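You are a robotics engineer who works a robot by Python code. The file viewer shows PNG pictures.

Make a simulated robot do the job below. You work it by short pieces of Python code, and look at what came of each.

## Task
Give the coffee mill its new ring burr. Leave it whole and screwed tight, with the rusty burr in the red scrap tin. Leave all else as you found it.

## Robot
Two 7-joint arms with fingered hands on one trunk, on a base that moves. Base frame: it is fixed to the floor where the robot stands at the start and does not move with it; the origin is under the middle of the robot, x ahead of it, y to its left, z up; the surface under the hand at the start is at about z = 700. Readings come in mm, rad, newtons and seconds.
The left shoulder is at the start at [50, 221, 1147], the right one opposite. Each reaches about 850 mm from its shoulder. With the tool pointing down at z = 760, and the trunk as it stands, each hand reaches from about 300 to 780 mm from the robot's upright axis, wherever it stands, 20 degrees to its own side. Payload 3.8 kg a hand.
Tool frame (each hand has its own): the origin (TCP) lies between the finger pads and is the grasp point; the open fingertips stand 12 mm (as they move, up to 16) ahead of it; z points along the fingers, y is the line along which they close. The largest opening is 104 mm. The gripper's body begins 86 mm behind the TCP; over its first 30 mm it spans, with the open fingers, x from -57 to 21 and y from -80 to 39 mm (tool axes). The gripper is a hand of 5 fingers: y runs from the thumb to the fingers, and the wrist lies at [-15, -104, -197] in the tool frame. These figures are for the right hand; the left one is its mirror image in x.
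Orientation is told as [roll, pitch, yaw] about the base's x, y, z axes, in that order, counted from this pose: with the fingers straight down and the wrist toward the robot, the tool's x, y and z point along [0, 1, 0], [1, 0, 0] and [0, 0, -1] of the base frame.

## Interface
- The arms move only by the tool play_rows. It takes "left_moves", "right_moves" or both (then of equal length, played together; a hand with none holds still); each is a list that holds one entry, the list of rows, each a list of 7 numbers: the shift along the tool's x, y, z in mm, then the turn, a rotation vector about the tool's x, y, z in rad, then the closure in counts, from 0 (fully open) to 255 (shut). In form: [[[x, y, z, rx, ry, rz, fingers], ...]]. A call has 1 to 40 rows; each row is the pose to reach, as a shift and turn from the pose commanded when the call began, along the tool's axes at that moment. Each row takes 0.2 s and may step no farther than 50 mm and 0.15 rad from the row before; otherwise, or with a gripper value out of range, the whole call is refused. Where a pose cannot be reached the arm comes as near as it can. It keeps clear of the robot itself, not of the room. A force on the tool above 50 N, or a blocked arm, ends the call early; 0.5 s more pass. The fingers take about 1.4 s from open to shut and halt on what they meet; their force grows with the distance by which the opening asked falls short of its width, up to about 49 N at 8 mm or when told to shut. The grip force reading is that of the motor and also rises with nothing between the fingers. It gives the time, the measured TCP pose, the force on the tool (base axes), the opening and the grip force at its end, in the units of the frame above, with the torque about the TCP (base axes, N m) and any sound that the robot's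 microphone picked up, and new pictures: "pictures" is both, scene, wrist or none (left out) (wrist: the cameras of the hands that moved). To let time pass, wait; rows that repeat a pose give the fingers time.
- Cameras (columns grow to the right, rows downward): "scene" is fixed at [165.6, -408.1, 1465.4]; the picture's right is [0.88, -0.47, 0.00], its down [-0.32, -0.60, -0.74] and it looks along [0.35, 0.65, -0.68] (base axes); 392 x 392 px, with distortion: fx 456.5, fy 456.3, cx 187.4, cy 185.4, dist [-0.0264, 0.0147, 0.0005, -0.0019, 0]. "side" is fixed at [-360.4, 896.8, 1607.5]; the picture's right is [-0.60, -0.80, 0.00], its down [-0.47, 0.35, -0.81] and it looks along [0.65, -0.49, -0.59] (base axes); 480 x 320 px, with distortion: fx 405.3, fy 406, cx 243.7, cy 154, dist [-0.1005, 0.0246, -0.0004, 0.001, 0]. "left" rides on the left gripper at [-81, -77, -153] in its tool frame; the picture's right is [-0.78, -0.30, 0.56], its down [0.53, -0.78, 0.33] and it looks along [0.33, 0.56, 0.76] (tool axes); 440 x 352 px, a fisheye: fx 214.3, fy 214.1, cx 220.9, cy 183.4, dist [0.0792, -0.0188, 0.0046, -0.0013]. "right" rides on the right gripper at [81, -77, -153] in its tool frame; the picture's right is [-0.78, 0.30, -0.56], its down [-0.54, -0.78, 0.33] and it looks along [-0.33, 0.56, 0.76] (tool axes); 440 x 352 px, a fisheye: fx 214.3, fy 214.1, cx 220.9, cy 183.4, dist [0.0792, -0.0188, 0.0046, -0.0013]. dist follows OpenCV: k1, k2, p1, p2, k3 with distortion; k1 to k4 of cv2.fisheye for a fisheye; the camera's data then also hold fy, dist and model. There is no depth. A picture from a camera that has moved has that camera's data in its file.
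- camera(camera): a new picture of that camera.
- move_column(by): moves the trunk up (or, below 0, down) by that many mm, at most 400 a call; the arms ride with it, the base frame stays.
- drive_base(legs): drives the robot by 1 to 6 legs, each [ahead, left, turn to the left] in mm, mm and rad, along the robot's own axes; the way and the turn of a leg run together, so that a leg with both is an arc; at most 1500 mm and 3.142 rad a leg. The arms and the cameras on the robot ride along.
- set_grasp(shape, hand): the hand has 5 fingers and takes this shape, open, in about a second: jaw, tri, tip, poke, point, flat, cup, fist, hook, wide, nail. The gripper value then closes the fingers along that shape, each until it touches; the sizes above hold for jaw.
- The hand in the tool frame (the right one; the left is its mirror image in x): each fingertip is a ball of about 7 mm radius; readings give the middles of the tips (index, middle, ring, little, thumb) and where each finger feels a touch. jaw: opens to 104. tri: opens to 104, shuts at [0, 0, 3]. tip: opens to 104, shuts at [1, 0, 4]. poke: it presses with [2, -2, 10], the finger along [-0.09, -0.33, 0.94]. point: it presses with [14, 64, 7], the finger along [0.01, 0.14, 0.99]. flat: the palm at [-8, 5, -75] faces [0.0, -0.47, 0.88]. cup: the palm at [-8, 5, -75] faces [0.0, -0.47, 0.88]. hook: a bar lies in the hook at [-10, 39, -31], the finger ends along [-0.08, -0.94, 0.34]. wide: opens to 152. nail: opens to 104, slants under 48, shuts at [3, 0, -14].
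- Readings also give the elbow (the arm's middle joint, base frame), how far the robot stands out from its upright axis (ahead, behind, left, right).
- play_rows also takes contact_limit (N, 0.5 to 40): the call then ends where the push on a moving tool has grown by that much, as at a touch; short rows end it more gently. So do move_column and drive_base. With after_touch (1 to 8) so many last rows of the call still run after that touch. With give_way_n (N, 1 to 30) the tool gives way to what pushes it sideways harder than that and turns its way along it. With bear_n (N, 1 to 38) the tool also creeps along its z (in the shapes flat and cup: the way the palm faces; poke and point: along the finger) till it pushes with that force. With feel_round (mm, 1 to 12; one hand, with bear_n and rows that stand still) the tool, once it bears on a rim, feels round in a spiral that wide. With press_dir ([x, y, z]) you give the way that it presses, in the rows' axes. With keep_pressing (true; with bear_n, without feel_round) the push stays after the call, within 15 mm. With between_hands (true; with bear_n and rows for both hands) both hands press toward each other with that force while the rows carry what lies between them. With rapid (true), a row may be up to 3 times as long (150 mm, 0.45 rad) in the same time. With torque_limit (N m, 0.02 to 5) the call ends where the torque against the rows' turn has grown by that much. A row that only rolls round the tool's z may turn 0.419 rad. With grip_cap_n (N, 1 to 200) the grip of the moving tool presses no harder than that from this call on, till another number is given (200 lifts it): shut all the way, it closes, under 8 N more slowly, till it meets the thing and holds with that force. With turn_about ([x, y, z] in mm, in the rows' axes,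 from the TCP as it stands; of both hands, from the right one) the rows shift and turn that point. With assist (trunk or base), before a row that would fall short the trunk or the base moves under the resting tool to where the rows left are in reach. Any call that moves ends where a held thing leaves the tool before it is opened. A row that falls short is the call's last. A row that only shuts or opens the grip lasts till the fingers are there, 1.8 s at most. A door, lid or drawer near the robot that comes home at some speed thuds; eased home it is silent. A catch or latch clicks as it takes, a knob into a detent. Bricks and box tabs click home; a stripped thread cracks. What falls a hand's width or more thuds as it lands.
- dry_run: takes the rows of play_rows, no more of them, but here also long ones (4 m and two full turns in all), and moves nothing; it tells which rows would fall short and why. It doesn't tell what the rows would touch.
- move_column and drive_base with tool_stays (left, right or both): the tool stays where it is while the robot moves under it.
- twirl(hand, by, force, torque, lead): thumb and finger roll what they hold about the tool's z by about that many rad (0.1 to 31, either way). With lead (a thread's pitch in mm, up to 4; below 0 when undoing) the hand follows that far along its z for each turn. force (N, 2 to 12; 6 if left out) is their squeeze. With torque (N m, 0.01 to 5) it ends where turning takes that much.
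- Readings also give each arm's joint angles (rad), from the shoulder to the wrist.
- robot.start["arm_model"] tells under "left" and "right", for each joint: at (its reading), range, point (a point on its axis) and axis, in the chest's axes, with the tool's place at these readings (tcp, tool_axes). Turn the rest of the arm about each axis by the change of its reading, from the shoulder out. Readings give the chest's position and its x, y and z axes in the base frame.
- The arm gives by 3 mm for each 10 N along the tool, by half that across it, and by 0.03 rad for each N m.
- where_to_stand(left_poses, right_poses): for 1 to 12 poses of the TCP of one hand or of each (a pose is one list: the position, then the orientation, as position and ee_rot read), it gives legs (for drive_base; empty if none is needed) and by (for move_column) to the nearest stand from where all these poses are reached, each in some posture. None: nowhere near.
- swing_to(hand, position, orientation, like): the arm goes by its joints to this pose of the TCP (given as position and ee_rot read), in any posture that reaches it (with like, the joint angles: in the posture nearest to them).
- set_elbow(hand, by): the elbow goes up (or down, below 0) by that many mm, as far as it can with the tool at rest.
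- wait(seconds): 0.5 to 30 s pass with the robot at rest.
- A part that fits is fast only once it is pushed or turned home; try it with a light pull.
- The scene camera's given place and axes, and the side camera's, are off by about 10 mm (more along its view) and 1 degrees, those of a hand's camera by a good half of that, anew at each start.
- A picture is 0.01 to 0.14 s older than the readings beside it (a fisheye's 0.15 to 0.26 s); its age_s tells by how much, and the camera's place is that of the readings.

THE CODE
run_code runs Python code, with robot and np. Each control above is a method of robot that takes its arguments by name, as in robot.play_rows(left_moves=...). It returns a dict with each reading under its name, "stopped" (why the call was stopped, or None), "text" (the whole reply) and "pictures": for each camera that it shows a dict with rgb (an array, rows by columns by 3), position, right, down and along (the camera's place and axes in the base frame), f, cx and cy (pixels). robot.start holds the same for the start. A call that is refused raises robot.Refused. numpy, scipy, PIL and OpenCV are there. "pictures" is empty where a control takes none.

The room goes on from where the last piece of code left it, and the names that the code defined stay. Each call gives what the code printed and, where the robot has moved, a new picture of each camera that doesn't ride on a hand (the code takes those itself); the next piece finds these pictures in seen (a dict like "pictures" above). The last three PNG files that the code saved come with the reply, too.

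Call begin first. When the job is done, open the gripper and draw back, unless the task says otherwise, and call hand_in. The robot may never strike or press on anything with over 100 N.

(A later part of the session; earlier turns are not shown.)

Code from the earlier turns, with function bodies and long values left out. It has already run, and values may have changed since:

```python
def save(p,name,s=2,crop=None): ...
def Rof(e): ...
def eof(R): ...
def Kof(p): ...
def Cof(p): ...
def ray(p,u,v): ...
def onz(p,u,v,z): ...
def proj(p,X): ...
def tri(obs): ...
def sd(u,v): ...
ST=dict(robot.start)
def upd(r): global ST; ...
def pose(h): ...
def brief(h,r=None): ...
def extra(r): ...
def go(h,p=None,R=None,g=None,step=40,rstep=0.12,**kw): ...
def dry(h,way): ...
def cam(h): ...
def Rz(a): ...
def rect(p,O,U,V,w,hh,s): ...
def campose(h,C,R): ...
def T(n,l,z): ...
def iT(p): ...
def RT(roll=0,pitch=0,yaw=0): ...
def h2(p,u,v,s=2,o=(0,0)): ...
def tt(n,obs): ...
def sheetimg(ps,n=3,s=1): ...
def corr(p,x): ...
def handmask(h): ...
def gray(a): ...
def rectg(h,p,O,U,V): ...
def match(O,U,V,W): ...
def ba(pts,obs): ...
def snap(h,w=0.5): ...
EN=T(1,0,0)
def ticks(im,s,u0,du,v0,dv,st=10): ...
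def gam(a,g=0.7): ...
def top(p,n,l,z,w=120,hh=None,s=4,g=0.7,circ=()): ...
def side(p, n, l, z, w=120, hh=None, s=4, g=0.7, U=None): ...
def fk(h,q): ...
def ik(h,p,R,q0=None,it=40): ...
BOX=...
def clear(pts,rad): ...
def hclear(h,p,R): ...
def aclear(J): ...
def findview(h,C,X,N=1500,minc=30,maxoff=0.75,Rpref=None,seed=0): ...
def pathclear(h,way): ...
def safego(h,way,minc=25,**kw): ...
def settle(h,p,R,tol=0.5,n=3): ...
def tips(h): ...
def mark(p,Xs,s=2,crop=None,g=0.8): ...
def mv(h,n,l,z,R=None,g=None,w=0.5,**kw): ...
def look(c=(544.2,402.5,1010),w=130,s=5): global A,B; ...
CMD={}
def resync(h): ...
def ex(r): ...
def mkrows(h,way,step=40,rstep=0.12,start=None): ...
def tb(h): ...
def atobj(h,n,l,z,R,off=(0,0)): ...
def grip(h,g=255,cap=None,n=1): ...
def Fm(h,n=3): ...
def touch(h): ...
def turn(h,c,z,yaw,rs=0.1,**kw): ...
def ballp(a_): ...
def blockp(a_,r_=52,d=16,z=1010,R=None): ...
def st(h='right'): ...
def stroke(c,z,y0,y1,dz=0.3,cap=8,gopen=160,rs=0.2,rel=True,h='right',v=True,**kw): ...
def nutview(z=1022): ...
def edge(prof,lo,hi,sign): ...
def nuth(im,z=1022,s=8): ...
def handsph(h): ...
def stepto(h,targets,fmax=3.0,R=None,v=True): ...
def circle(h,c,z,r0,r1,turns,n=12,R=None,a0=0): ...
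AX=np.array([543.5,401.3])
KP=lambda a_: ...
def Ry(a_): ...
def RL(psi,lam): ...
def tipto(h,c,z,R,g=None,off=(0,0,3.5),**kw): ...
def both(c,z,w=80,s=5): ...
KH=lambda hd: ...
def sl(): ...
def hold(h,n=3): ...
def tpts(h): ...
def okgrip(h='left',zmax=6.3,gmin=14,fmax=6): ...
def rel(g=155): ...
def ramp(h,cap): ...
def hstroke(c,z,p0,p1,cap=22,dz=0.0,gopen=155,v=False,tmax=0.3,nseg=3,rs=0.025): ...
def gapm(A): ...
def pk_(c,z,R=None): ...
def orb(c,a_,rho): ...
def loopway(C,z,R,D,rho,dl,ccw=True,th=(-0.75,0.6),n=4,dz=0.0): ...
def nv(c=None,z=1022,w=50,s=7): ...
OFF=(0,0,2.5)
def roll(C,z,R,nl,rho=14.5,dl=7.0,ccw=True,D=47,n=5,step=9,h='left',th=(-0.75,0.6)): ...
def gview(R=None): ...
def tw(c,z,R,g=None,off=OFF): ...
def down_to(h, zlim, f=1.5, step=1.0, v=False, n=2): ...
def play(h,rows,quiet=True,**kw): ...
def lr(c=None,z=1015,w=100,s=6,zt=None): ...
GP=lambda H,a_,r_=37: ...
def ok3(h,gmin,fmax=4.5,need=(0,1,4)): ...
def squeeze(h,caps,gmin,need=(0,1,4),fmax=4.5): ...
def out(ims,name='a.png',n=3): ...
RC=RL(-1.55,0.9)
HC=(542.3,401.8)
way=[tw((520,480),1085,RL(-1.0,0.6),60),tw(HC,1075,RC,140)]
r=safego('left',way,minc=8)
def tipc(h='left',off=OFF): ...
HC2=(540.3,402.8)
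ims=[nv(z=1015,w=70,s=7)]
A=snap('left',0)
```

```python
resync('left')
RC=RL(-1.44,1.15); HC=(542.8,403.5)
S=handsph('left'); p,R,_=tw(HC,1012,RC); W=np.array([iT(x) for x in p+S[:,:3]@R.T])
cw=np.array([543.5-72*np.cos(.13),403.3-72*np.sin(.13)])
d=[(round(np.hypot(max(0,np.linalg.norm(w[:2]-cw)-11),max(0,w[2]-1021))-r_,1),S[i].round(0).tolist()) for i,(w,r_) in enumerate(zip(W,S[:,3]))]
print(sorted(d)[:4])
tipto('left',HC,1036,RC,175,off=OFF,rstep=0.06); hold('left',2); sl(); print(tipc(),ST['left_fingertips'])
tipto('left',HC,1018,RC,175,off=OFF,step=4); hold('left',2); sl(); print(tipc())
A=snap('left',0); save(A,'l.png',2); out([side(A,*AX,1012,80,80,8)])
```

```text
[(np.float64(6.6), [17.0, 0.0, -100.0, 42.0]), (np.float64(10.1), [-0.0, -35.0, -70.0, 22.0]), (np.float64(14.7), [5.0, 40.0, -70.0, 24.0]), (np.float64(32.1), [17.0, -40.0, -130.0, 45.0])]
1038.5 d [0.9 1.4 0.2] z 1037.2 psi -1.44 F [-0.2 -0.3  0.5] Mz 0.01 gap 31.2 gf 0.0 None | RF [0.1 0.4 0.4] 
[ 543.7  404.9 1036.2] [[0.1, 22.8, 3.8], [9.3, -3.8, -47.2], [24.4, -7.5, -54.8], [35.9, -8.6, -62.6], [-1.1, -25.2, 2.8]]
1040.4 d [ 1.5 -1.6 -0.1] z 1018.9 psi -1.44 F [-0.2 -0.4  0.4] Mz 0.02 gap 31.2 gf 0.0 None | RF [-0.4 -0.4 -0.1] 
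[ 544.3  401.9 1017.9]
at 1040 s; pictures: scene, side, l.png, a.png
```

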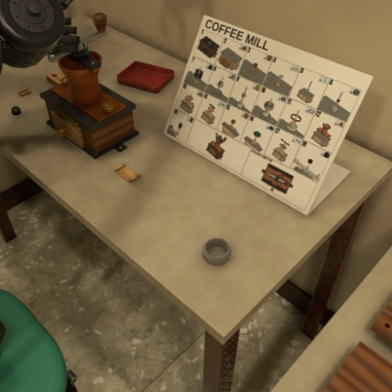

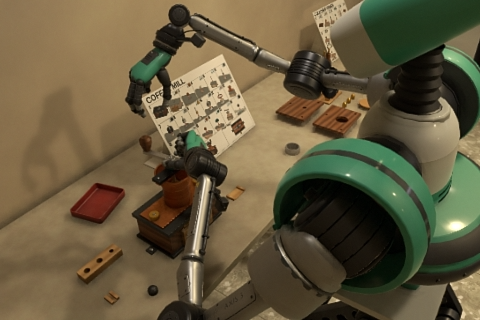

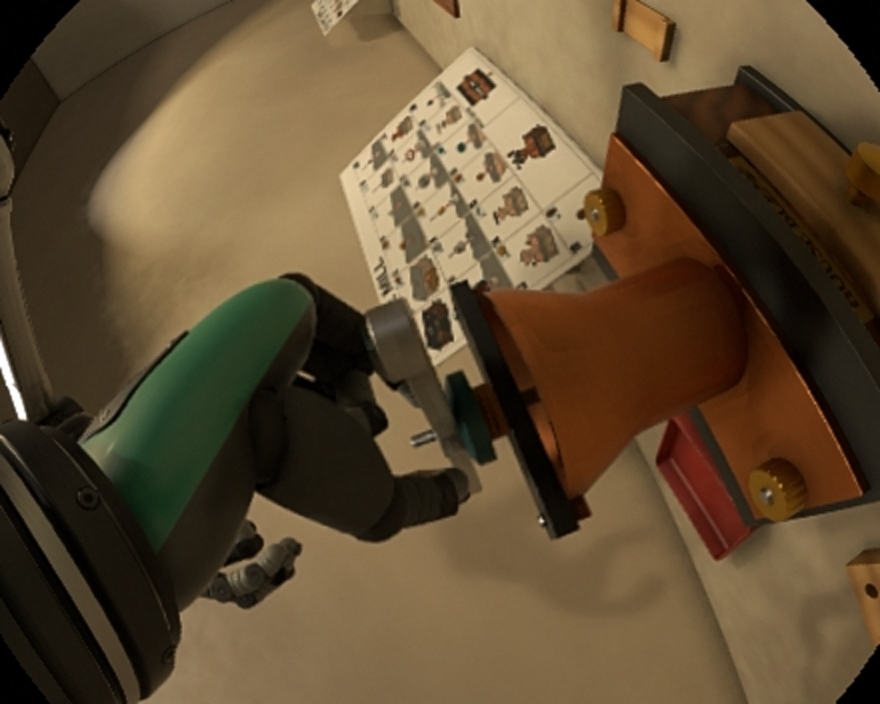

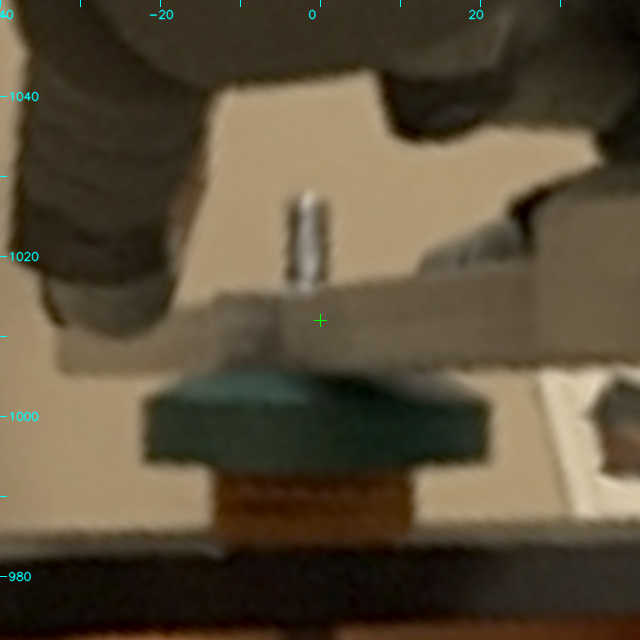

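```python
tipto('left',HC,1013.3,RC,175,off=OFF,step=2); hold('left',3); sl(); print(tipc())
ims=[nv(z=1012,w=70,s=7)]
for g in (190,200,210):
    play('left',[[0,0,0,0,0,0,g]],grip_cap_n=6); hold('left',2); sl()
    if np.linalg.norm(ST['left_ft_force'])>3: break
ims.append(nv(z=1012,w=70,s=7)); out(ims); print(tipc(),tpts('left'))
```

```text
1042.1 d [ 0.2 -0.4  0.2] z 1014.5 psi -1.44 F [ 0.7 -0.7 -0.2] Mz 0.01 gap 31.2 gf 0.1 None | RF [0.  0.4 0.5] 
[ 543.   403.1 1013.5]
1043.5 d [ 0.2 -0.5  0.2] z 1014.5 psi -1.44 F [-0.4 -0.2  0. ] Mz -0.01 gap 29.1 gf 0.0 None | RF [ 0.2  0.  -0.3] 
1046.0 d [ 0.9 -1.3  1.7] z 1016.0 psi -1.44 F [-2.7  0.   3.5] Mz -0.03 gap 19.6 gf 0.9 None | RF [-0.1 -0.4 -0.1] 
[ 543.7  402.2 1015. ] [None, None, None, None, None]
at 1046 s; pictures: scene, side, a.png
```

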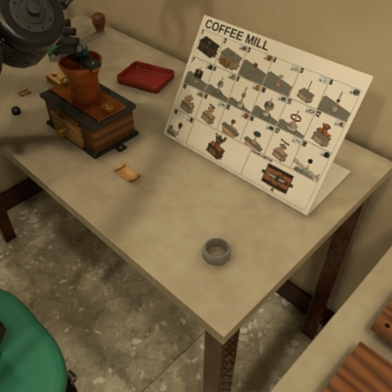

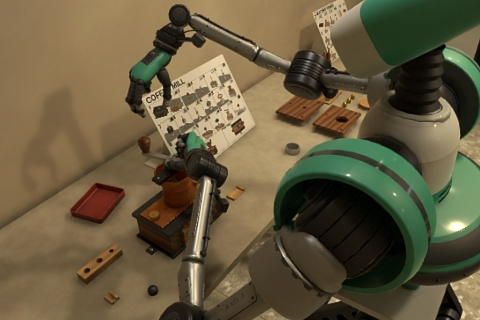

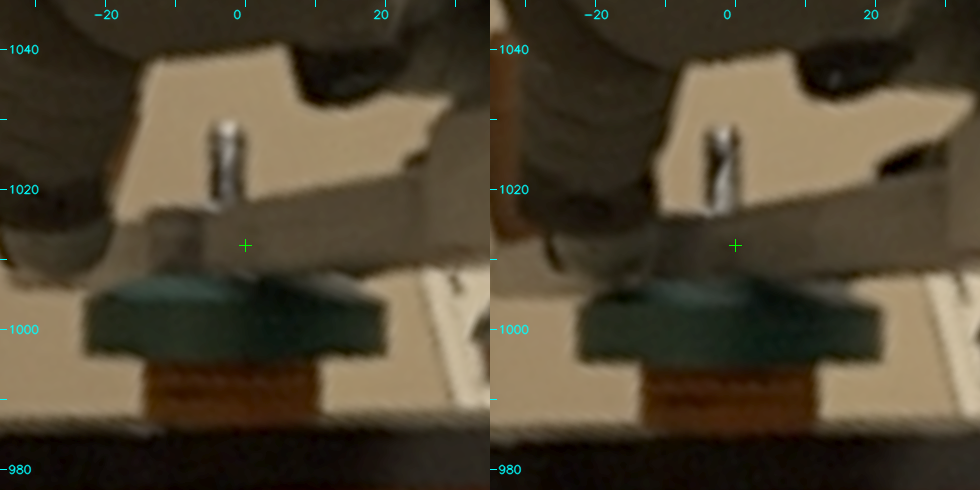

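```python
print(ST['left_fingertips'])
tipto('left',(HC[0]+0.5,HC[1]),1014.3,RC,None,off=OFF,step=2); hold('left',2); sl(); print(tipc())
for g in (210,222):
    play('left',[[0,0,0,0,0,0,g]],grip_cap_n=6); hold('left',2); sl(); print(tipc(),ST['left_fingertips'][0],ST['left_fingertips'][4],tpts('left'))
    if np.linalg.norm(ST['left_ft_force'])>5: break
out([nv(z=1012,w=70,s=7)])
```

```text
[[-1.1, 18.3, 3.3], [7.9, -4.2, -48.4], [25.1, -6.5, -57.2], [37.4, -7.8, -63.8], [0.9, -18.3, 2.9]]
1049.4 d [ 1.1 -1.2  1.6] z 1016.9 psi -1.44 F [-3.7 -0.1  3.1] Mz -0.09 gap 22.4 gf 0.5 None | RF [-0.1  0.1 -0.2] 
[ 544.4  402.3 1015.9]
1051.2 d [-0.7 -1.1  1.4] z 1016.7 psi -1.44 F [-3.2 -1.1  2.5] Mz -0.03 gap 17.6 gf 2.8 None | RF [-0.  -0.4  1.1] 
[ 542.6  402.4 1015.7] [-0.4, 13.5, 4.1] [0.0, -15.2, 1.5] [None, None, None, None, None]
1052.9 d [-0.4 -0.1  2.1] z 1017.4 psi -1.44 F [-2.4 -1.6  2.3] Mz 0.16 gap 14.5 gf 4.7  [[-0.2, 12.1, 5.0], -] | RF [-0.1 -0.2  0.3] 
[ 542.9  403.4 1016.4] [-0.8, 13.6, 4.0] [0.1, -12.4, 2.1] [[-0.2, 12.1, 5.0], None, None, None, None]
at 1053 s; pictures: scene, side, a.png
```

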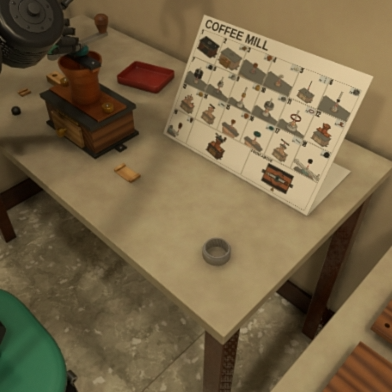

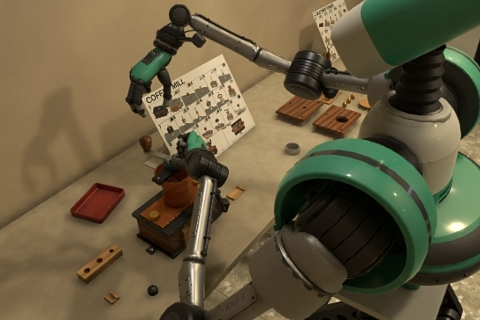

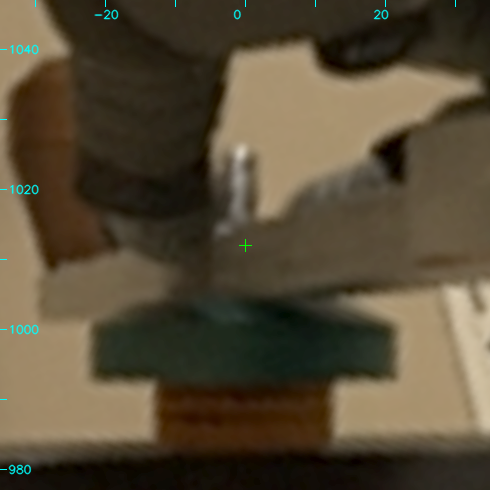

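```python
X=T(543,402,1012)
for C in [(560,270,1090),(600,280,1110),(545,250,1050),(620,320,1130)]:
    print(C); o=findview('right',T(*C),X,N=1500,minc=25)
    globals().setdefault('FV',{})[C]=o
```

```text
(560, 270, 1090)
(600, 280, 1110)
[ 428.7  307.8 1033.9] [1.99, 1.2, 1.51] (np.float64(37.77923804864856), 'hop') (np.float64(149.10993124267213), 'bridge') [1.25, 0.43, -1.34, 0.82, 2.27, -1.93, 0.79]
(545, 250, 1050)
(620, 320, 1130)
at 1053 s; pictures: none, as the robot has not moved
```

```python
BOX['sheet']=([665,-170,770],[800,255,1045])
way=[(T(600,300,1130),RT(0,0,1.3),200),(T(615,300,1030),RT(0,0,1.3),200),(T(625,300,975),RT(0,0,1.3),200)]
r=safego('right',way,minc=12)
if r:
    hold('right',1); st('right')
    B=snap('right'); save(B,'r.png',2); print(iT(B['position']))
    out([side(B,543,391,1012,100,100,6,U=-EN), top(B,543,402,1016,100,100,6)])
```

```text
clear hand 11 crank arm 85 sheet ikerr 0.002
NOT MOVED
at 1053 s; pictures: none, as the robot has not moved
```

```python
way=[(T(600,285,1138),RT(0,0,1.3),200),(T(615,285,1030),RT(0,0,1.3),200),(T(622,292,975),RT(0,0,1.3),200)]
r=safego('right',way,minc=10)
if r:
    hold('right',1); st('right')
    B=snap('right'); save(B,'r.png',2); print(iT(B['position']))
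    out([side(B,543,391,1012,100,100,6,U=-EN), top(B,543,402,1016,100,100,6)])
```

```text
clear hand 12 sheet arm 86 sheet ikerr 0.002
1060.2 T [619.9 290.1 978.2] d [-2.1 -1.9  3.2] yaw 1.3 F [ 0.4  1.1 -0.7] Mz 0.0 gap 24.7 gf 0.0 
      touch None tips [[8.1, 17.6, 4.2], [-8.6, 18.0, 4.6], [0.4, -19.4, 1.9]] 
[ 518.9  242.8 1124.7]
at 1061 s; pictures: scene, side, r.png, a.png
```

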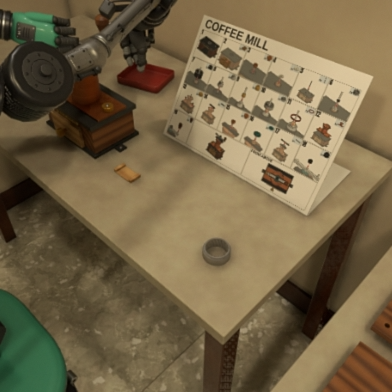

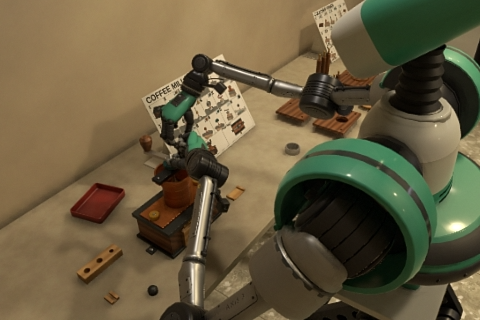

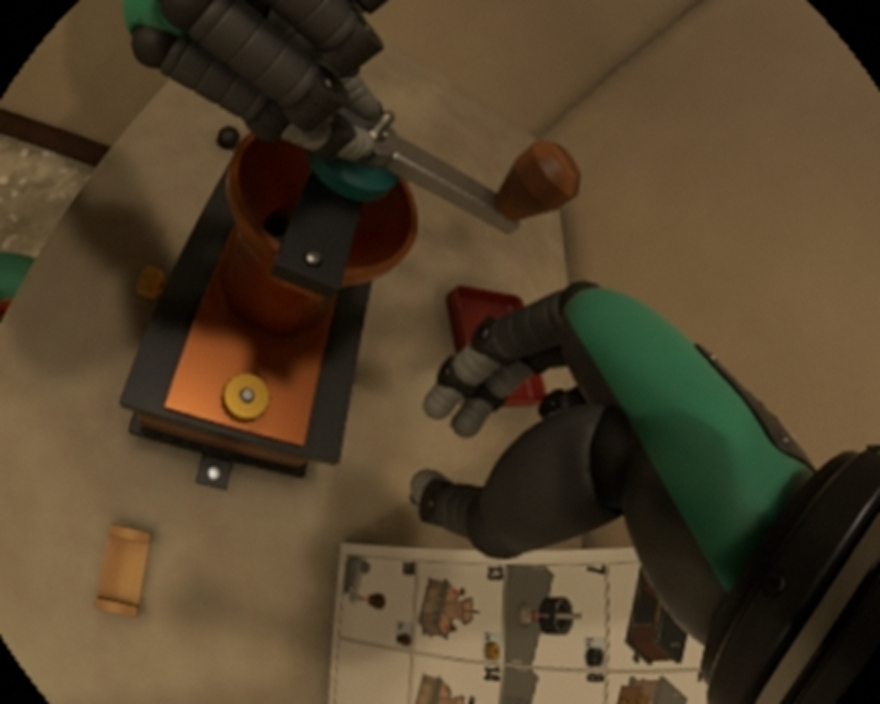

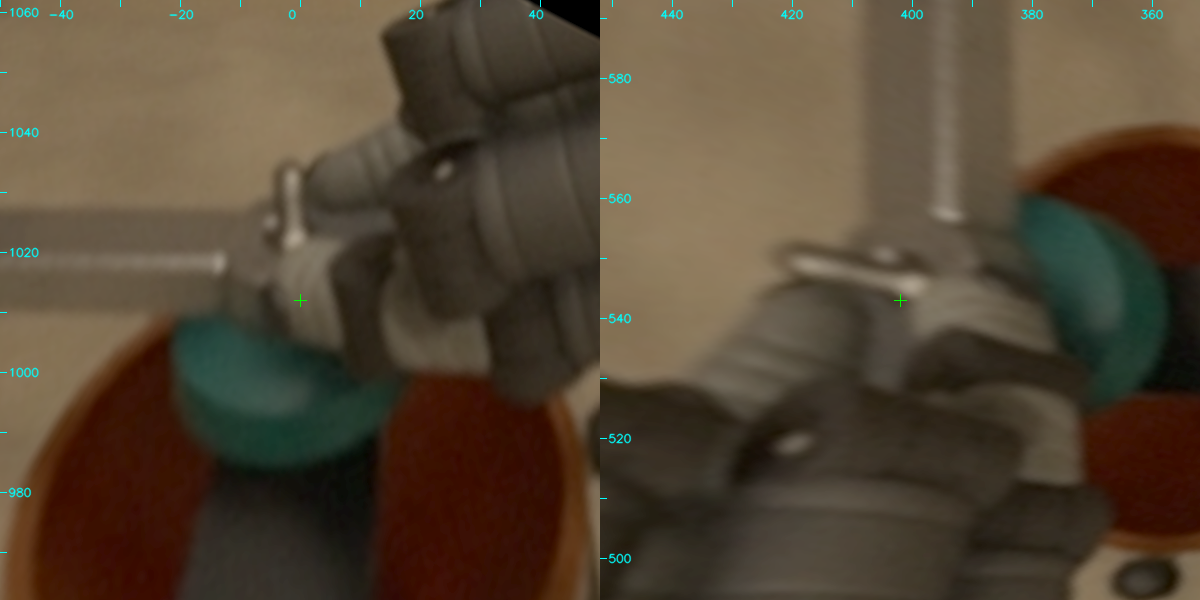

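```python
play('left',[[0,0,0,0,0,0,180]]); hold('left',2); sl()
RC=RL(-1.52,1.15); HC=(546.5,402.0)
tipto('left',HC,1015,RC,180,off=OFF,step=2,rstep=0.04); hold('left',3); sl(); print(tipc())
def two(c=AX,z=1012,w=70,s=7):
    A=snap('left',0);B=snap('right',0); return [side(A,*c,z,w,w,s),side(B,*c,z,w,w,s,U=EN)]
out(two())
```

```text
1066.7 d [-3.1 -1.9  2.3] z 1017.6 psi -1.44 F [-0.8 -0.5 -0.8] Mz -0.01 gap 29.6 gf 0.0 None | RF [ 0.2 -0.4  0.2] 
1068.4 d [ 0.2 -1.1 -0.9] z 1015.1 psi -1.52 F [ 0.5 -0.5  0.2] Mz -0.02 gap 29.6 gf 0.1 None | RF [0.3 0.1 0.1] 
[ 546.7  400.9 1014.1]
at 1068 s; pictures: scene, side, a.png
```

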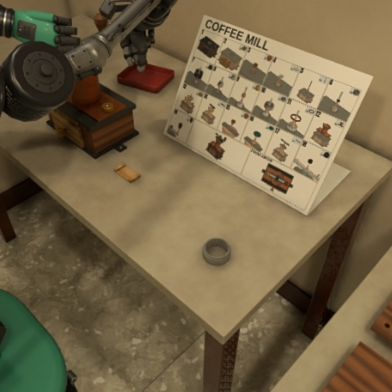

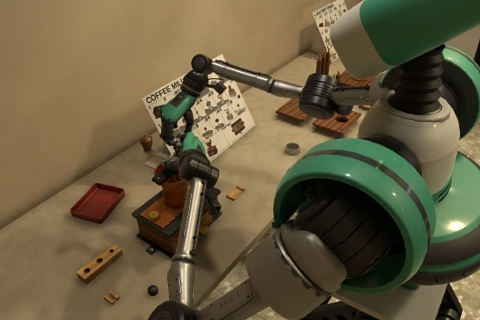

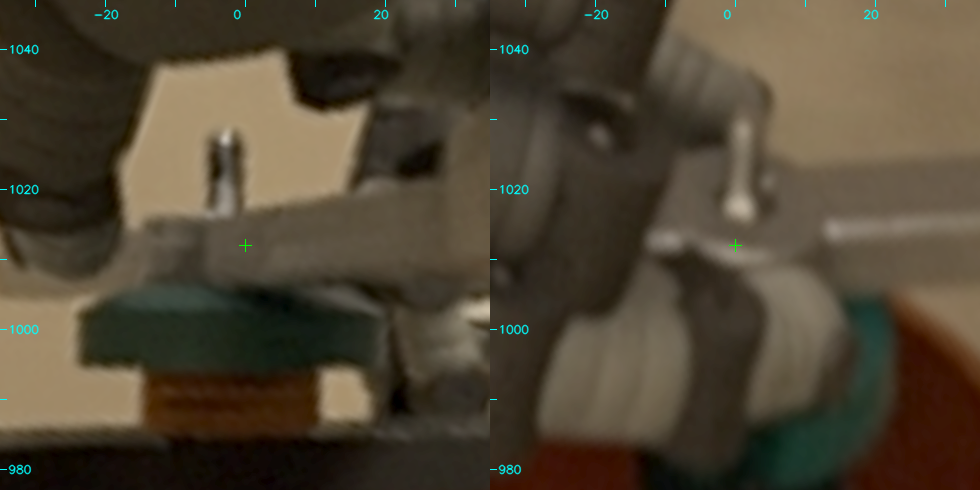

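```python
HC=(545.8,402.3)
tipto('left',HC,1012.5,RC,None,off=OFF,step=2,rstep=0.04); hold('left',2); sl(); print(tipc())
for g in (200,212,224):
    play('left',[[0,0,0,0,0,0,g]],grip_cap_n=6); hold('left',2); sl(); print(tipc(),ST['left_fingertips'][0],ST['left_fingertips'][4],tpts('left'))
    if np.linalg.norm(ST['left_ft_force'])>7 or ST['left_finger_gap']<17: break
out(two())
```

```text
1069.5 d [-0.2 -0.7  0.8] z 1014.3 psi -1.52 F [-0.7 -0.4 -0.2] Mz -0.01 gap 29.6 gf 0.2 None | RF [0.2 0.6 0. ] 
[ 545.6  401.6 1013.3]
1071.6 d [-0.2 -0.6  0.8] z 1014.3 psi -1.52 F [-0.  -0.1 -0.4] Mz -0.02 gap 19.7 gf 0.5  [[-1.6, 13.0, 3.8], [-0.2, -12.0, 2.5]] | RF [-0.2 -0.4 -0.5] 
[ 545.6  401.7 1013.3] [-0.4, 17.3, 4.1] [0.2, -17.1, 3.7] [[-1.6, 13.0, 3.8], None, None, None, [-0.2, -12.0, 2.5]]
1073.2 d [-3.8 -1.   1.3] z 1014.8 psi -1.52 F [-14.2   2.5   6.8] Mz -0.13 gap 20.9 gf 5.7 None | RF [-0.2 -0.5  0.3] 
[ 542.   401.3 1013.8] [-0.9, 13.9, 3.2] [0.2, -14.0, 1.8] [None, None, None, None, None]
at 1073 s; pictures: scene, side, a.png
```

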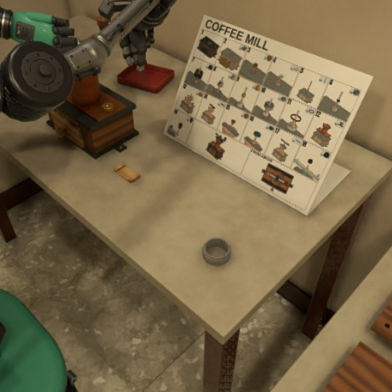

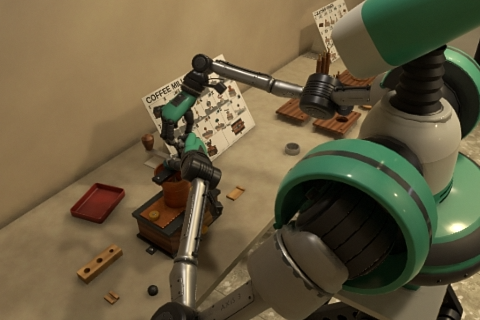

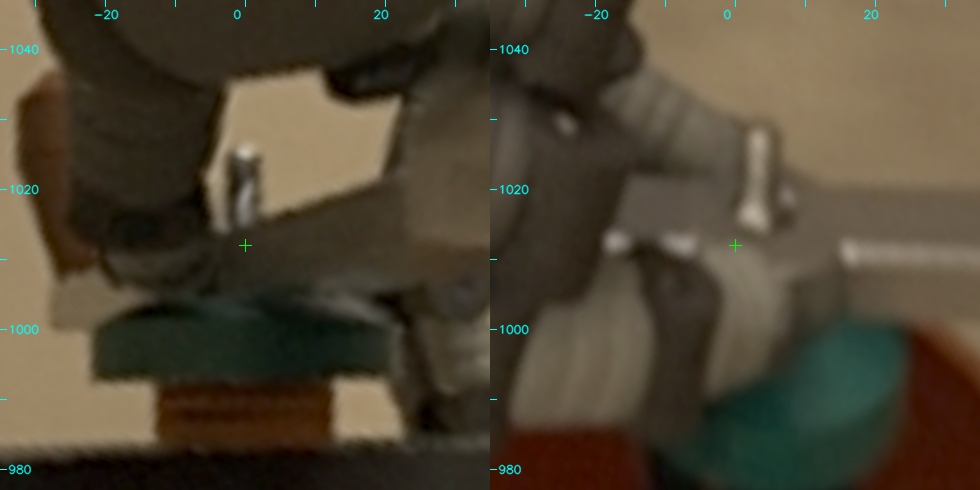

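```python
play('left',[[0,0,0,0,0,0,175]]); hold('left',2); sl()
tipto('left',(546,402.3),1015,RC,None,off=OFF,step=2); 
HC=(556.5,402.5)
tipto('left',HC,1015,RC,None,off=OFF,step=3)
tipto('left',HC,1011.8,RC,None,off=OFF,step=2); hold('left',3); sl(); print(tipc())
B=snap('right',0); out(two()+[top(B,556,402,1016,140,140,3.5)])
```

```text
1078.0 d [0.4 0.2 0.7] z 1014.2 psi -1.52 F [ 1.1  1.  -0.9] Mz 0.02 gap 30.4 gf 0.1 None | RF [-0.6  0.2 -0.1] 
1081.2 d [ 0.9 -1.  -0. ] z 1012.8 psi -1.52 F [0.1 0.8 0.5] Mz 0.02 gap 30.9 gf 0.1 None | RF [ 0.8  0.8 -0.5] 
[ 557.4  401.5 1011.8]
at 1081 s; pictures: scene, side, a.png
```

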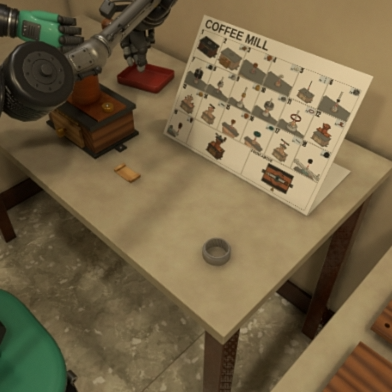

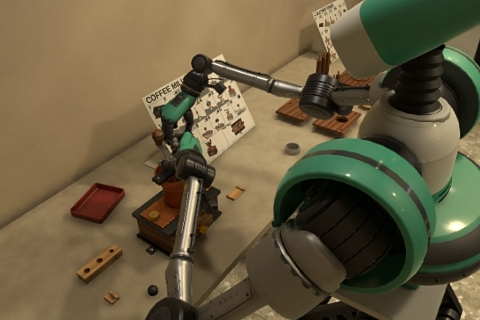

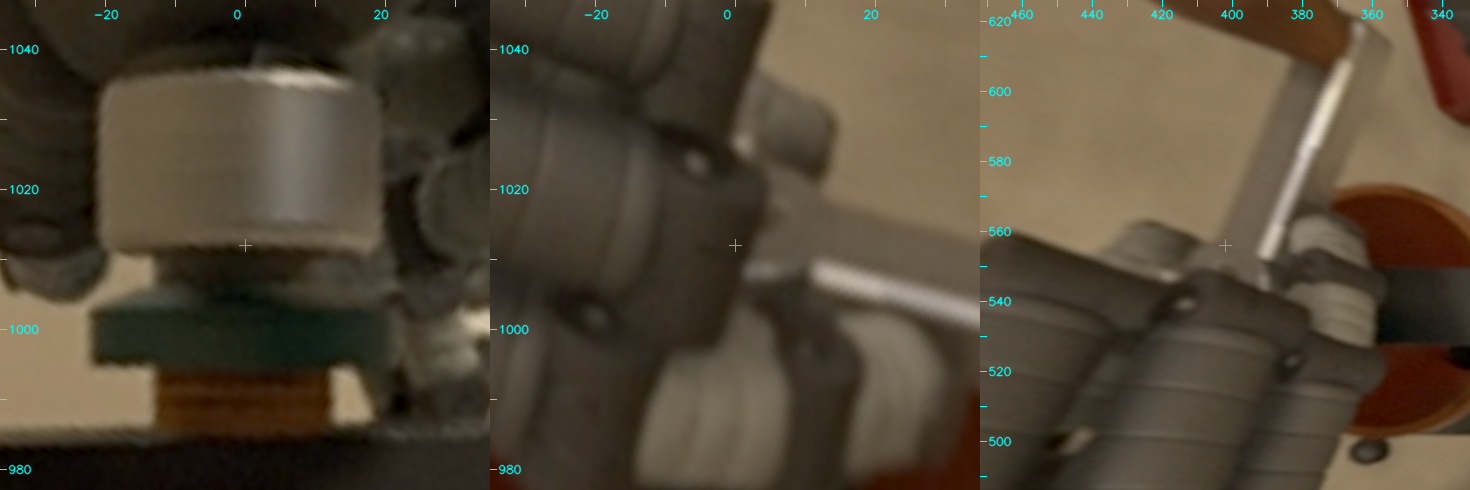

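```python
for g in (186,197,208):
    play('left',[[0,0,0,0,0,0,g]],grip_cap_n=4); sl()
    if np.linalg.norm(ST['left_ft_force'])>4: break
else:
    play('left',[[0,0,0,0,0,0,255]],grip_cap_n=4); hold('left',1); sl()
print(tipc(),ST['left_fingertips'][0],ST['left_fingertips'][4],tpts('left'))
B=snap('right',0); out(two()+[top(B,556,402,1016,140,140,3.5)])
```

```text
1082.2 d [ 0.7 -1.2  0.2] z 1013.0 psi -1.52 F [-0.4 -0.1  0.6] Mz 0.0 gap 28.5 gf 0.1 None | RF [ 0.8 -0.7  0.3] 
1083.3 d [ 2.  -0.3  0.7] z 1013.5 psi -1.52 F [1.2 0.2 4. ] Mz -0.01 gap 24.0 gf 3.9 None | RF [ 0.3  0.3 -0.4] 
[ 558.5  402.2 1012.5] [-0.4, 15.8, 3.6] [0.4, -16.1, 2.6] [None, None, None, None, None]
at 1084 s; pictures: scene, side, a.png
```

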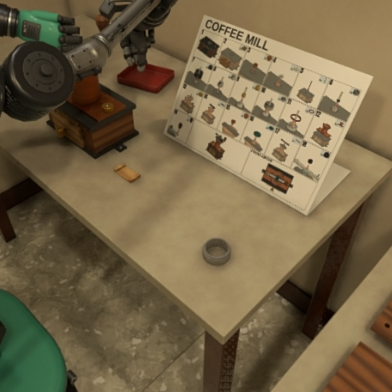

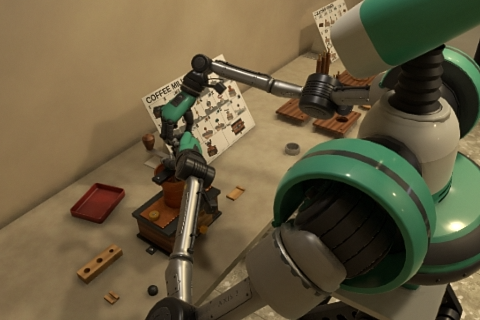

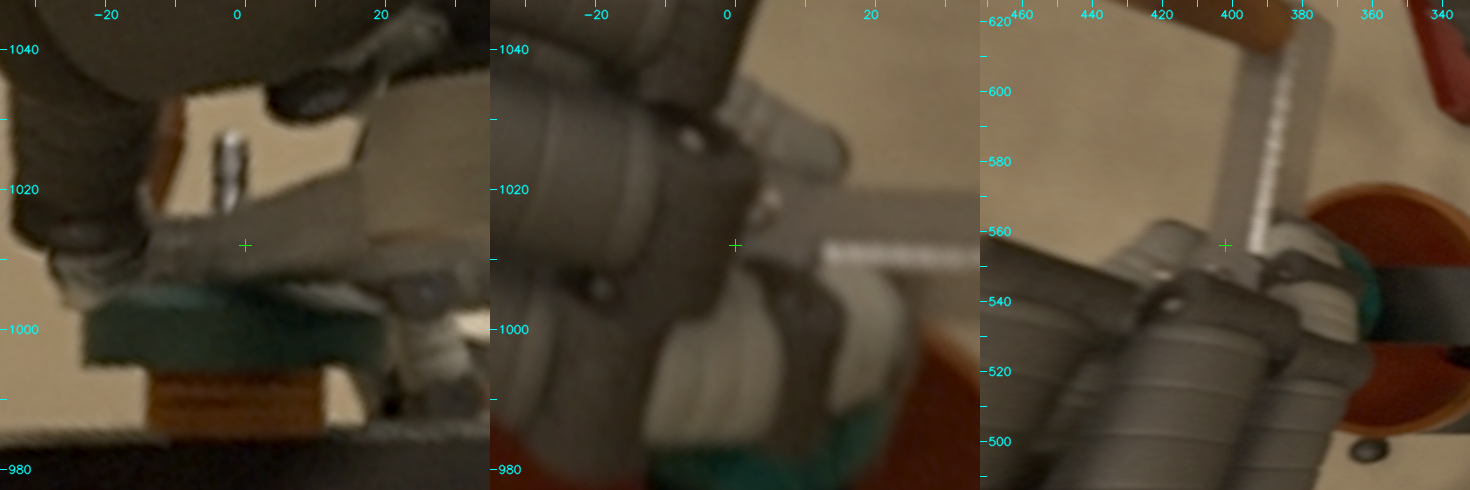

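```python
def rep(h='left'):
    p,R=pose(h); f=ST[h+'_fingertips']
    print(ST['time_s'],'tip',tipc(h),'d',iT(p-CMD[h][0]),'F',iT(ST[h+'_ft_force']),'M',iT(np.array(ST[h+'_moment'])*100)/100,'gap',ST[h+'_finger_gap'],'gf',ST[h+'_grip_force'],'I',f[0],'T',f[4],'touch',[(i,t) for i,t in enumerate(tpts(h)) if t is not None],ST.get('stopped') or '')
tipto('left',(HC[0]+0.5,HC[1]),1012.8,RC,None,off=OFF,step=2); hold('left',1); rep()
play('left',[[0,0,0,0,0,0,255]],grip_cap_n=4); hold('left',1); rep()
print(ST['text'][-900:])
out(two())
```

```text
>> stopped in row 1 (left hand): the held thing left the tool; the commanded pose is now the measured one
1085.5 tip [ 557.6  402.4 1013.2] d [-0.  -0.1  0. ] F [-0.5  0.9 -0.1] M [-0.  0. -0.] gap 22.7 gf 0.0 I [0.3, 17.9, 4.1] T [-0.1, -19.4, 2.2] touch [] 
1087.4 tip [ 556.6  399.4 1017.2] d [-1. -3.  4.] F [-1.3 -3.1  8. ] M [0. 0. 0.] gap 0.0 gf 3.7 I [-0.3, 10.7, 5.1] T [4.9, -5.7, 1.4] touch [(4, [3.5, -7.5, -7.0])] 
]]
left_joint angles: [0.66, 0.597, -0.939, 1.955, 0.251, -0.667, -0.679]
left_elbow: [-54.9, 780.7, 1055.7]
right_position: [502.9, 466.2, 977.1]
right_ee_rot: [0.002, -0.005, 1.611]
right_ft_force: [-0.4, 0.1, 0.3]
right_mean force: [0.04, -0.13, -0.3]
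right_moment: [0.01, 0.0, 0.01]
right_finger_gap: 24.7
right_grip_force: 0.1
right_shape: tri
right_fingertips: [[8.1, 17.6, 4.2], [-8.6, 18.0, 4.6], [-24.7, -7.6, -54.8], [-36.9, -7.4, -61.1], [0.4, -19.4, 1.9]]
right_joint angles: [1.126, 0.265, -0.656, 0.85, 1.255, -1.396, -1.025]
right_elbow: [240.8, 195.0, 1140.1]
left joints allow a turn about the tool's z of: [3.84, -0.873]
trunk travel left (down, up): [-328.0, 129.0]
robot x, y, heading: [-120.5, 374.9, 0.31]
stands out: [686.0, 351.0, 439.0, 362.0]
chest position: [-135.1, 370.7, 1256.4]
chest axes: [[0.9515, 0.3044, -0.0445], [-0.3047, 0.9524, 0.0005], [0.0425, 0.0131, 0.999]]
at 1087 s; pictures: scene, side, a.png
```

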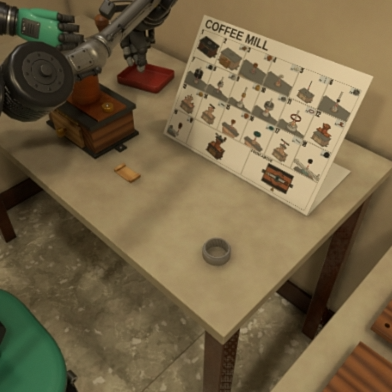

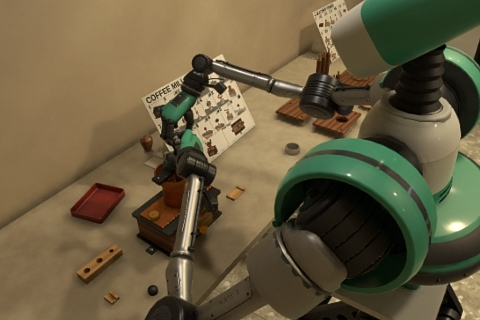

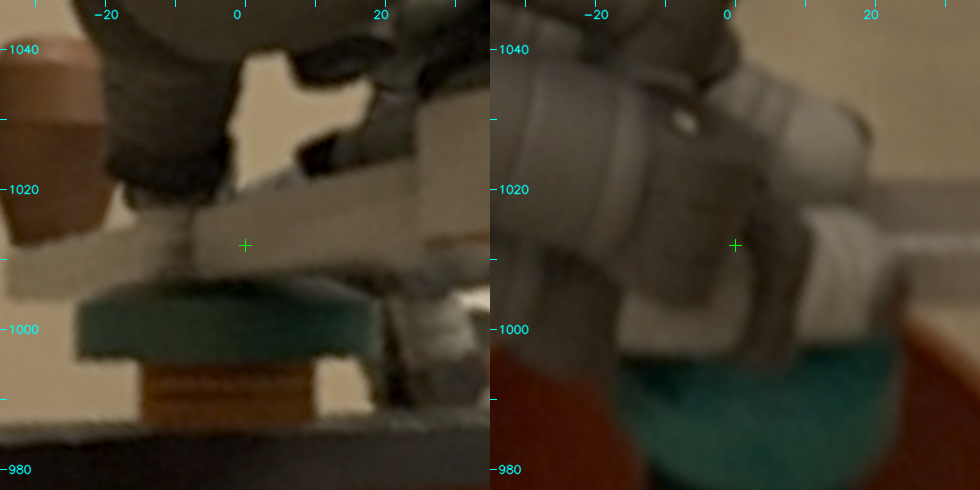

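```python
play('left',[[0,0,0,0,0,0,215]]); play('left',[[0,0,0,0,0,0,185]]); play('left',[[0,0,0,0,0,0,160]]); hold('left',1); rep()
resync('left')
tipto('left',(552,402.5),1024,RC,None,off=OFF,step=4)
tipto('left',(514,401),1024,RC,None,off=OFF,step=8); hold('left',2); rep()
B=snap('right',0); out(two((525,402),w=100,s=5)+[top(B,543,402,1016,160,160,3.1)])
```

```text
1091.2 tip [ 555.9  399.6 1019.5] d [-1.7 -2.9  6.3] F [0.1 0.3 0.7] M [-0. -0. -0.] gap 36.2 gf 0.0 I [0.1, 26.4, 4.2] T [0.6, -27.0, 2.6] touch [] 
1093.9 tip [ 515.3  404.3 1017.4] d [ 1.3  3.3 -6.6] F [ 0.1  0.3 -0.1] M [ 0. -0.  0.] gap 36.2 gf 0.0 I [0.1, 26.4, 4.2] T [0.6, -27.0, 2.6] touch []
at 1094 s; pictures: scene, side, a.png
```

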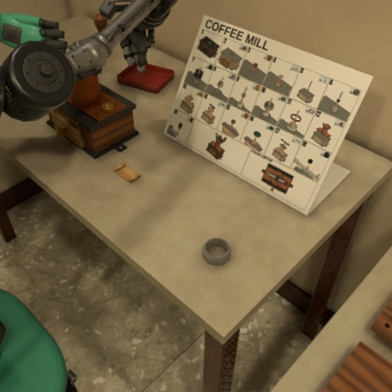

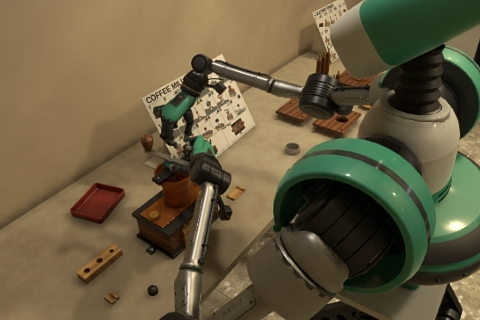

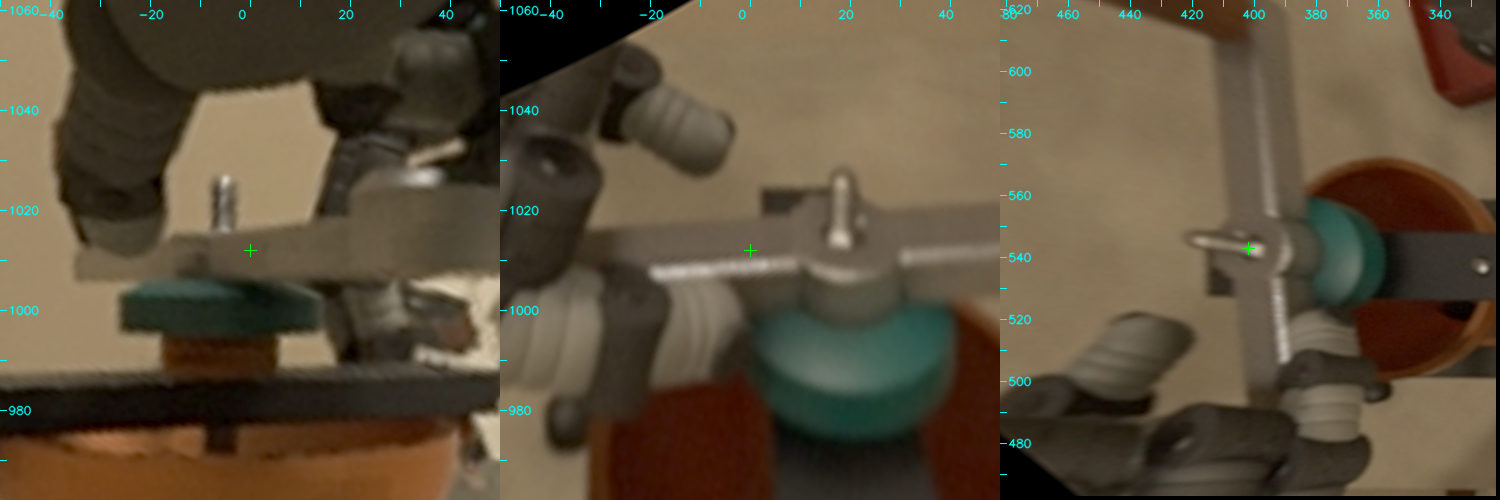

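```python
resync('left'); HC=(513.0,400.3)
tipto('left',HC,1010,RC,None,off=OFF,step=2); hold('left',2); rep()
if np.linalg.norm(ST['left_ft_force'])<2:
    play('left',[[0,0,0,0,0,0,195]],grip_cap_n=5); rep()
    if np.linalg.norm(ST['left_ft_force'])<2:
        play('left',[[0,0,0,0,0,0,255]],grip_cap_n=5); hold('left',1); rep()
out(two((525,402),w=100,s=6))
```

```text
1095.8 tip [ 512.6  398.6 1010.5] d [-0.4 -1.7  0.5] F [ 0.2 -0.6 -0.3] M [ 0. -0.  0.] gap 36.2 gf 0.0 I [0.1, 26.4, 4.2] T [0.6, -27.0, 2.6] touch [] 
1096.9 tip [ 512.6  398.7 1010.6] d [-0.4 -1.6  0.6] F [ 0.3 -0.2 -0.9] M [ 0. -0.  0.] gap 24.8 gf 0.1 I [-0.2, 19.4, 3.5] T [-0.3, -19.7, 3.5] touch [] 
1098.8 tip [ 512.   398.7 1011.5] d [-1.  -1.6  1.5] F [-2.5  0.2  1.7] M [ 0.1 -0.1  0.1] gap 0.1 gf 5.1 I [-1.0, 5.9, 4.4] T [1.1, -14.7, 4.5] touch [(0, [-0.2, 4.1, 5.0]), (4, [0.4, -12.4, 5.0])]
at 1099 s; pictures: scene, side, a.png
```

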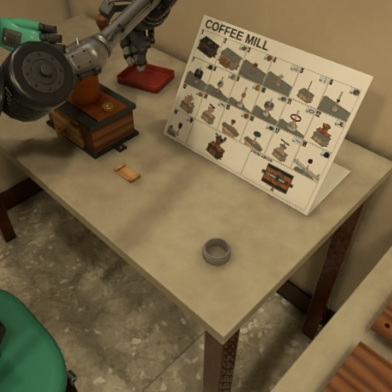

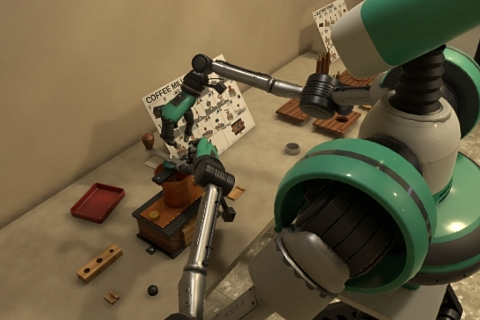

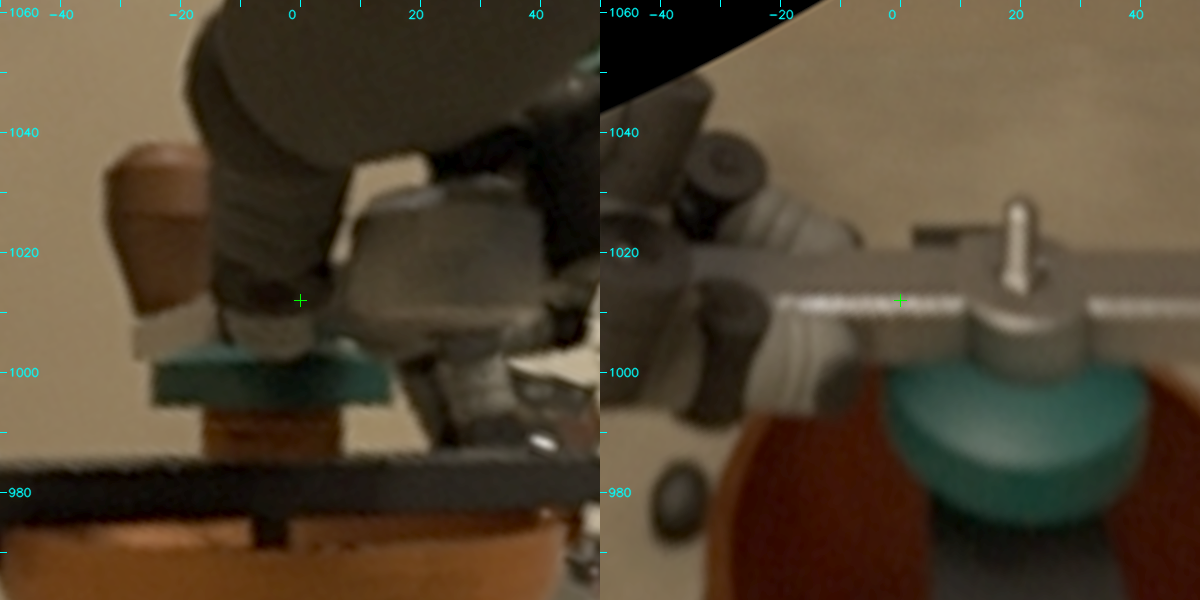

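```python
for c in (8,12,17):
    play('left',[[0,0,0,0,0,0,255]]*3,grip_cap_n=c); rep()
    t=tpts('left')
    if t[0] is None or t[4] is None or np.linalg.norm(ST['left_ft_force'])>7: break
out(two((525,402),w=100,s=6))
```

```text
1102.8 tip [ 511.8  398.7 1011.3] d [-1.2 -1.6  1.3] F [-14.    2.2   4. ] M [-0.3  0.2 -0.5] gap 0.1 gf 8.3 I [-1.3, 5.2, 4.1] T [1.4, -15.0, 3.8] touch []
at 1103 s; pictures: scene, side, a.png
```

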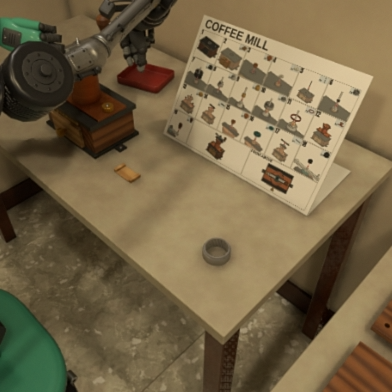

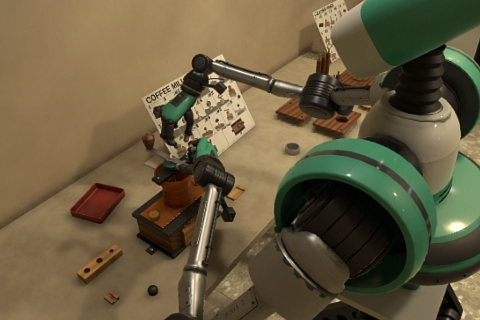

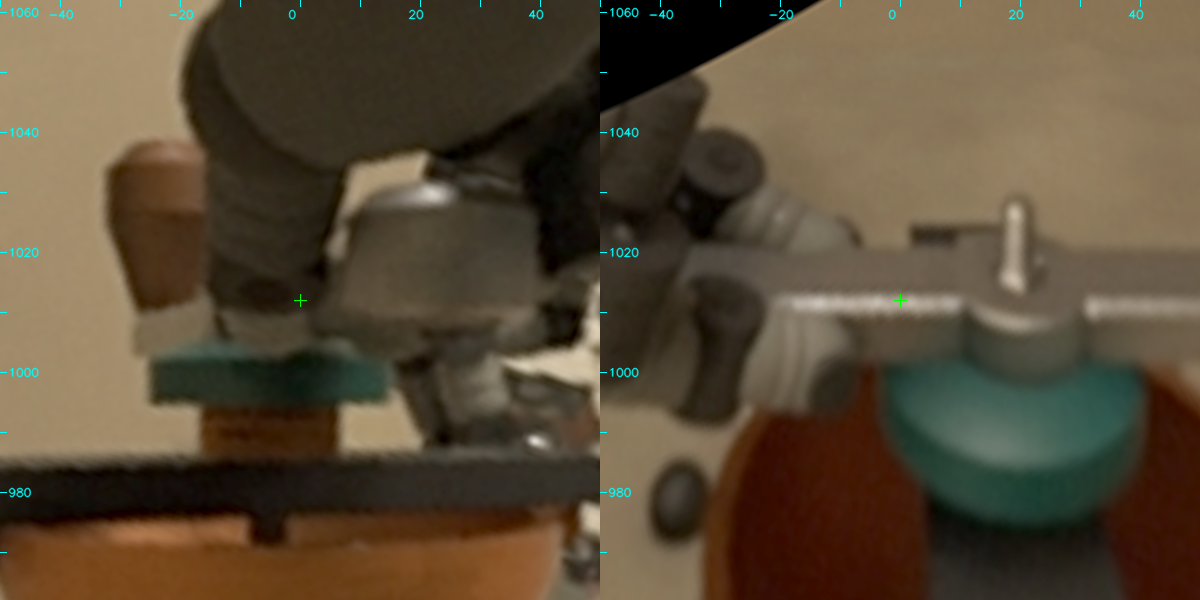

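```python
print(ST['left_mean force'])
for i in range(4):
    hold('left',3); rep(); print('   mean',iT(ST['left_mean force']))
upd(robot.wait(seconds=1)); rep(); print(ST['text'][:400])
```

```text
[-2.92, -1.45, 0.93]
1104.0 tip [ 512.5  398.8 1011.3] d [-0.5 -1.5  1.3] F [-2.3 -0.7  0.6] M [ 0.  0. -0.] gap 0.1 gf 8.5 I [-1.3, 5.2, 4.1] T [1.1, -13.3, 3.9] touch [(0, [-1.0, 4.9, 4.0]), (4, [0.5, -11.7, 3.7])] 
   mean [-2.3 -0.5  0.9]
1104.7 tip [ 512.4  398.8 1011.3] d [-0.6 -1.5  1.3] F [-2.6 -0.5  0.8] M [-0.  0.  0.] gap 0.1 gf 7.9 I [-1.3, 5.2, 4.1] T [1.1, -13.3, 3.9] touch [(0, [-1.0, 3.0, 4.8]), (4, [0.8, -11.2, 3.9])] 
   mean [-2.  -0.4  1.1]
1105.4 tip [ 512.4  398.8 1011.3] d [-0.6 -1.5  1.3] F [-1.5 -1.3  1.2] M [-0.  0. -0.] gap 0.1 gf 7.8 I [-1.3, 5.2, 4.1] T [1.1, -13.3, 3.9] touch [(0, [-1.1, 3.7, 4.2]), (4, [1.1, -12.6, 4.2])] 
   mean [-2.1 -0.4  0.9]
1106.1 tip [ 512.4  398.8 1011.3] d [-0.6 -1.5  1.3] F [-2.2 -0.2  1.8] M [-0. -0.  0.] gap 0.1 gf 8.2 I [-1.3, 5.2, 4.1] T [1.1, -13.3, 3.9] touch [(0, [-1.7, 3.9, 3.8]), (4, [1.0, -11.8, 3.7])] 
   mean [-1.8 -0.5  0.8]
1107.1 tip [ 512.4  398.8 1011.3] d [-0.6 -1.5  1.3] F [-1.7  0.5  1.3] M [-0.  -0.  -0.1] gap 0.1 gf 8.5 I [-1.3, 5.2, 4.1] T [1.1, -13.3, 3.9] touch [(0, [-0.7, 3.6, 3.8]), (4, [0.9, -11.7, 3.8])] 
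time_s: 1107.1
left_position: [364.2, 535.3, 1012.3]
left_ee_rot: [1.145, 0.0, -1.209]
left_ft_force: [-1.8, 0.0, 1.3]
left_mean force: [-1.89, -0.72, 1.06]
left_moment: [-0.02, -0.01, -0.05]
left_finger_gap: 0.1
left_grip_force: 8.5
left_shape: tip
left_fingertips: [[-1.3, 5.2, 4.1], [8.9, -2.0, -58.4], [25.1, -4.0, -64.3], [36.6, -6.0, -70.0], [1.1, -13.3, 3.9]]
left_touch: [[-0.7, 3.6, 3.8], -,
at 1107 s; pictures: scene, side
```

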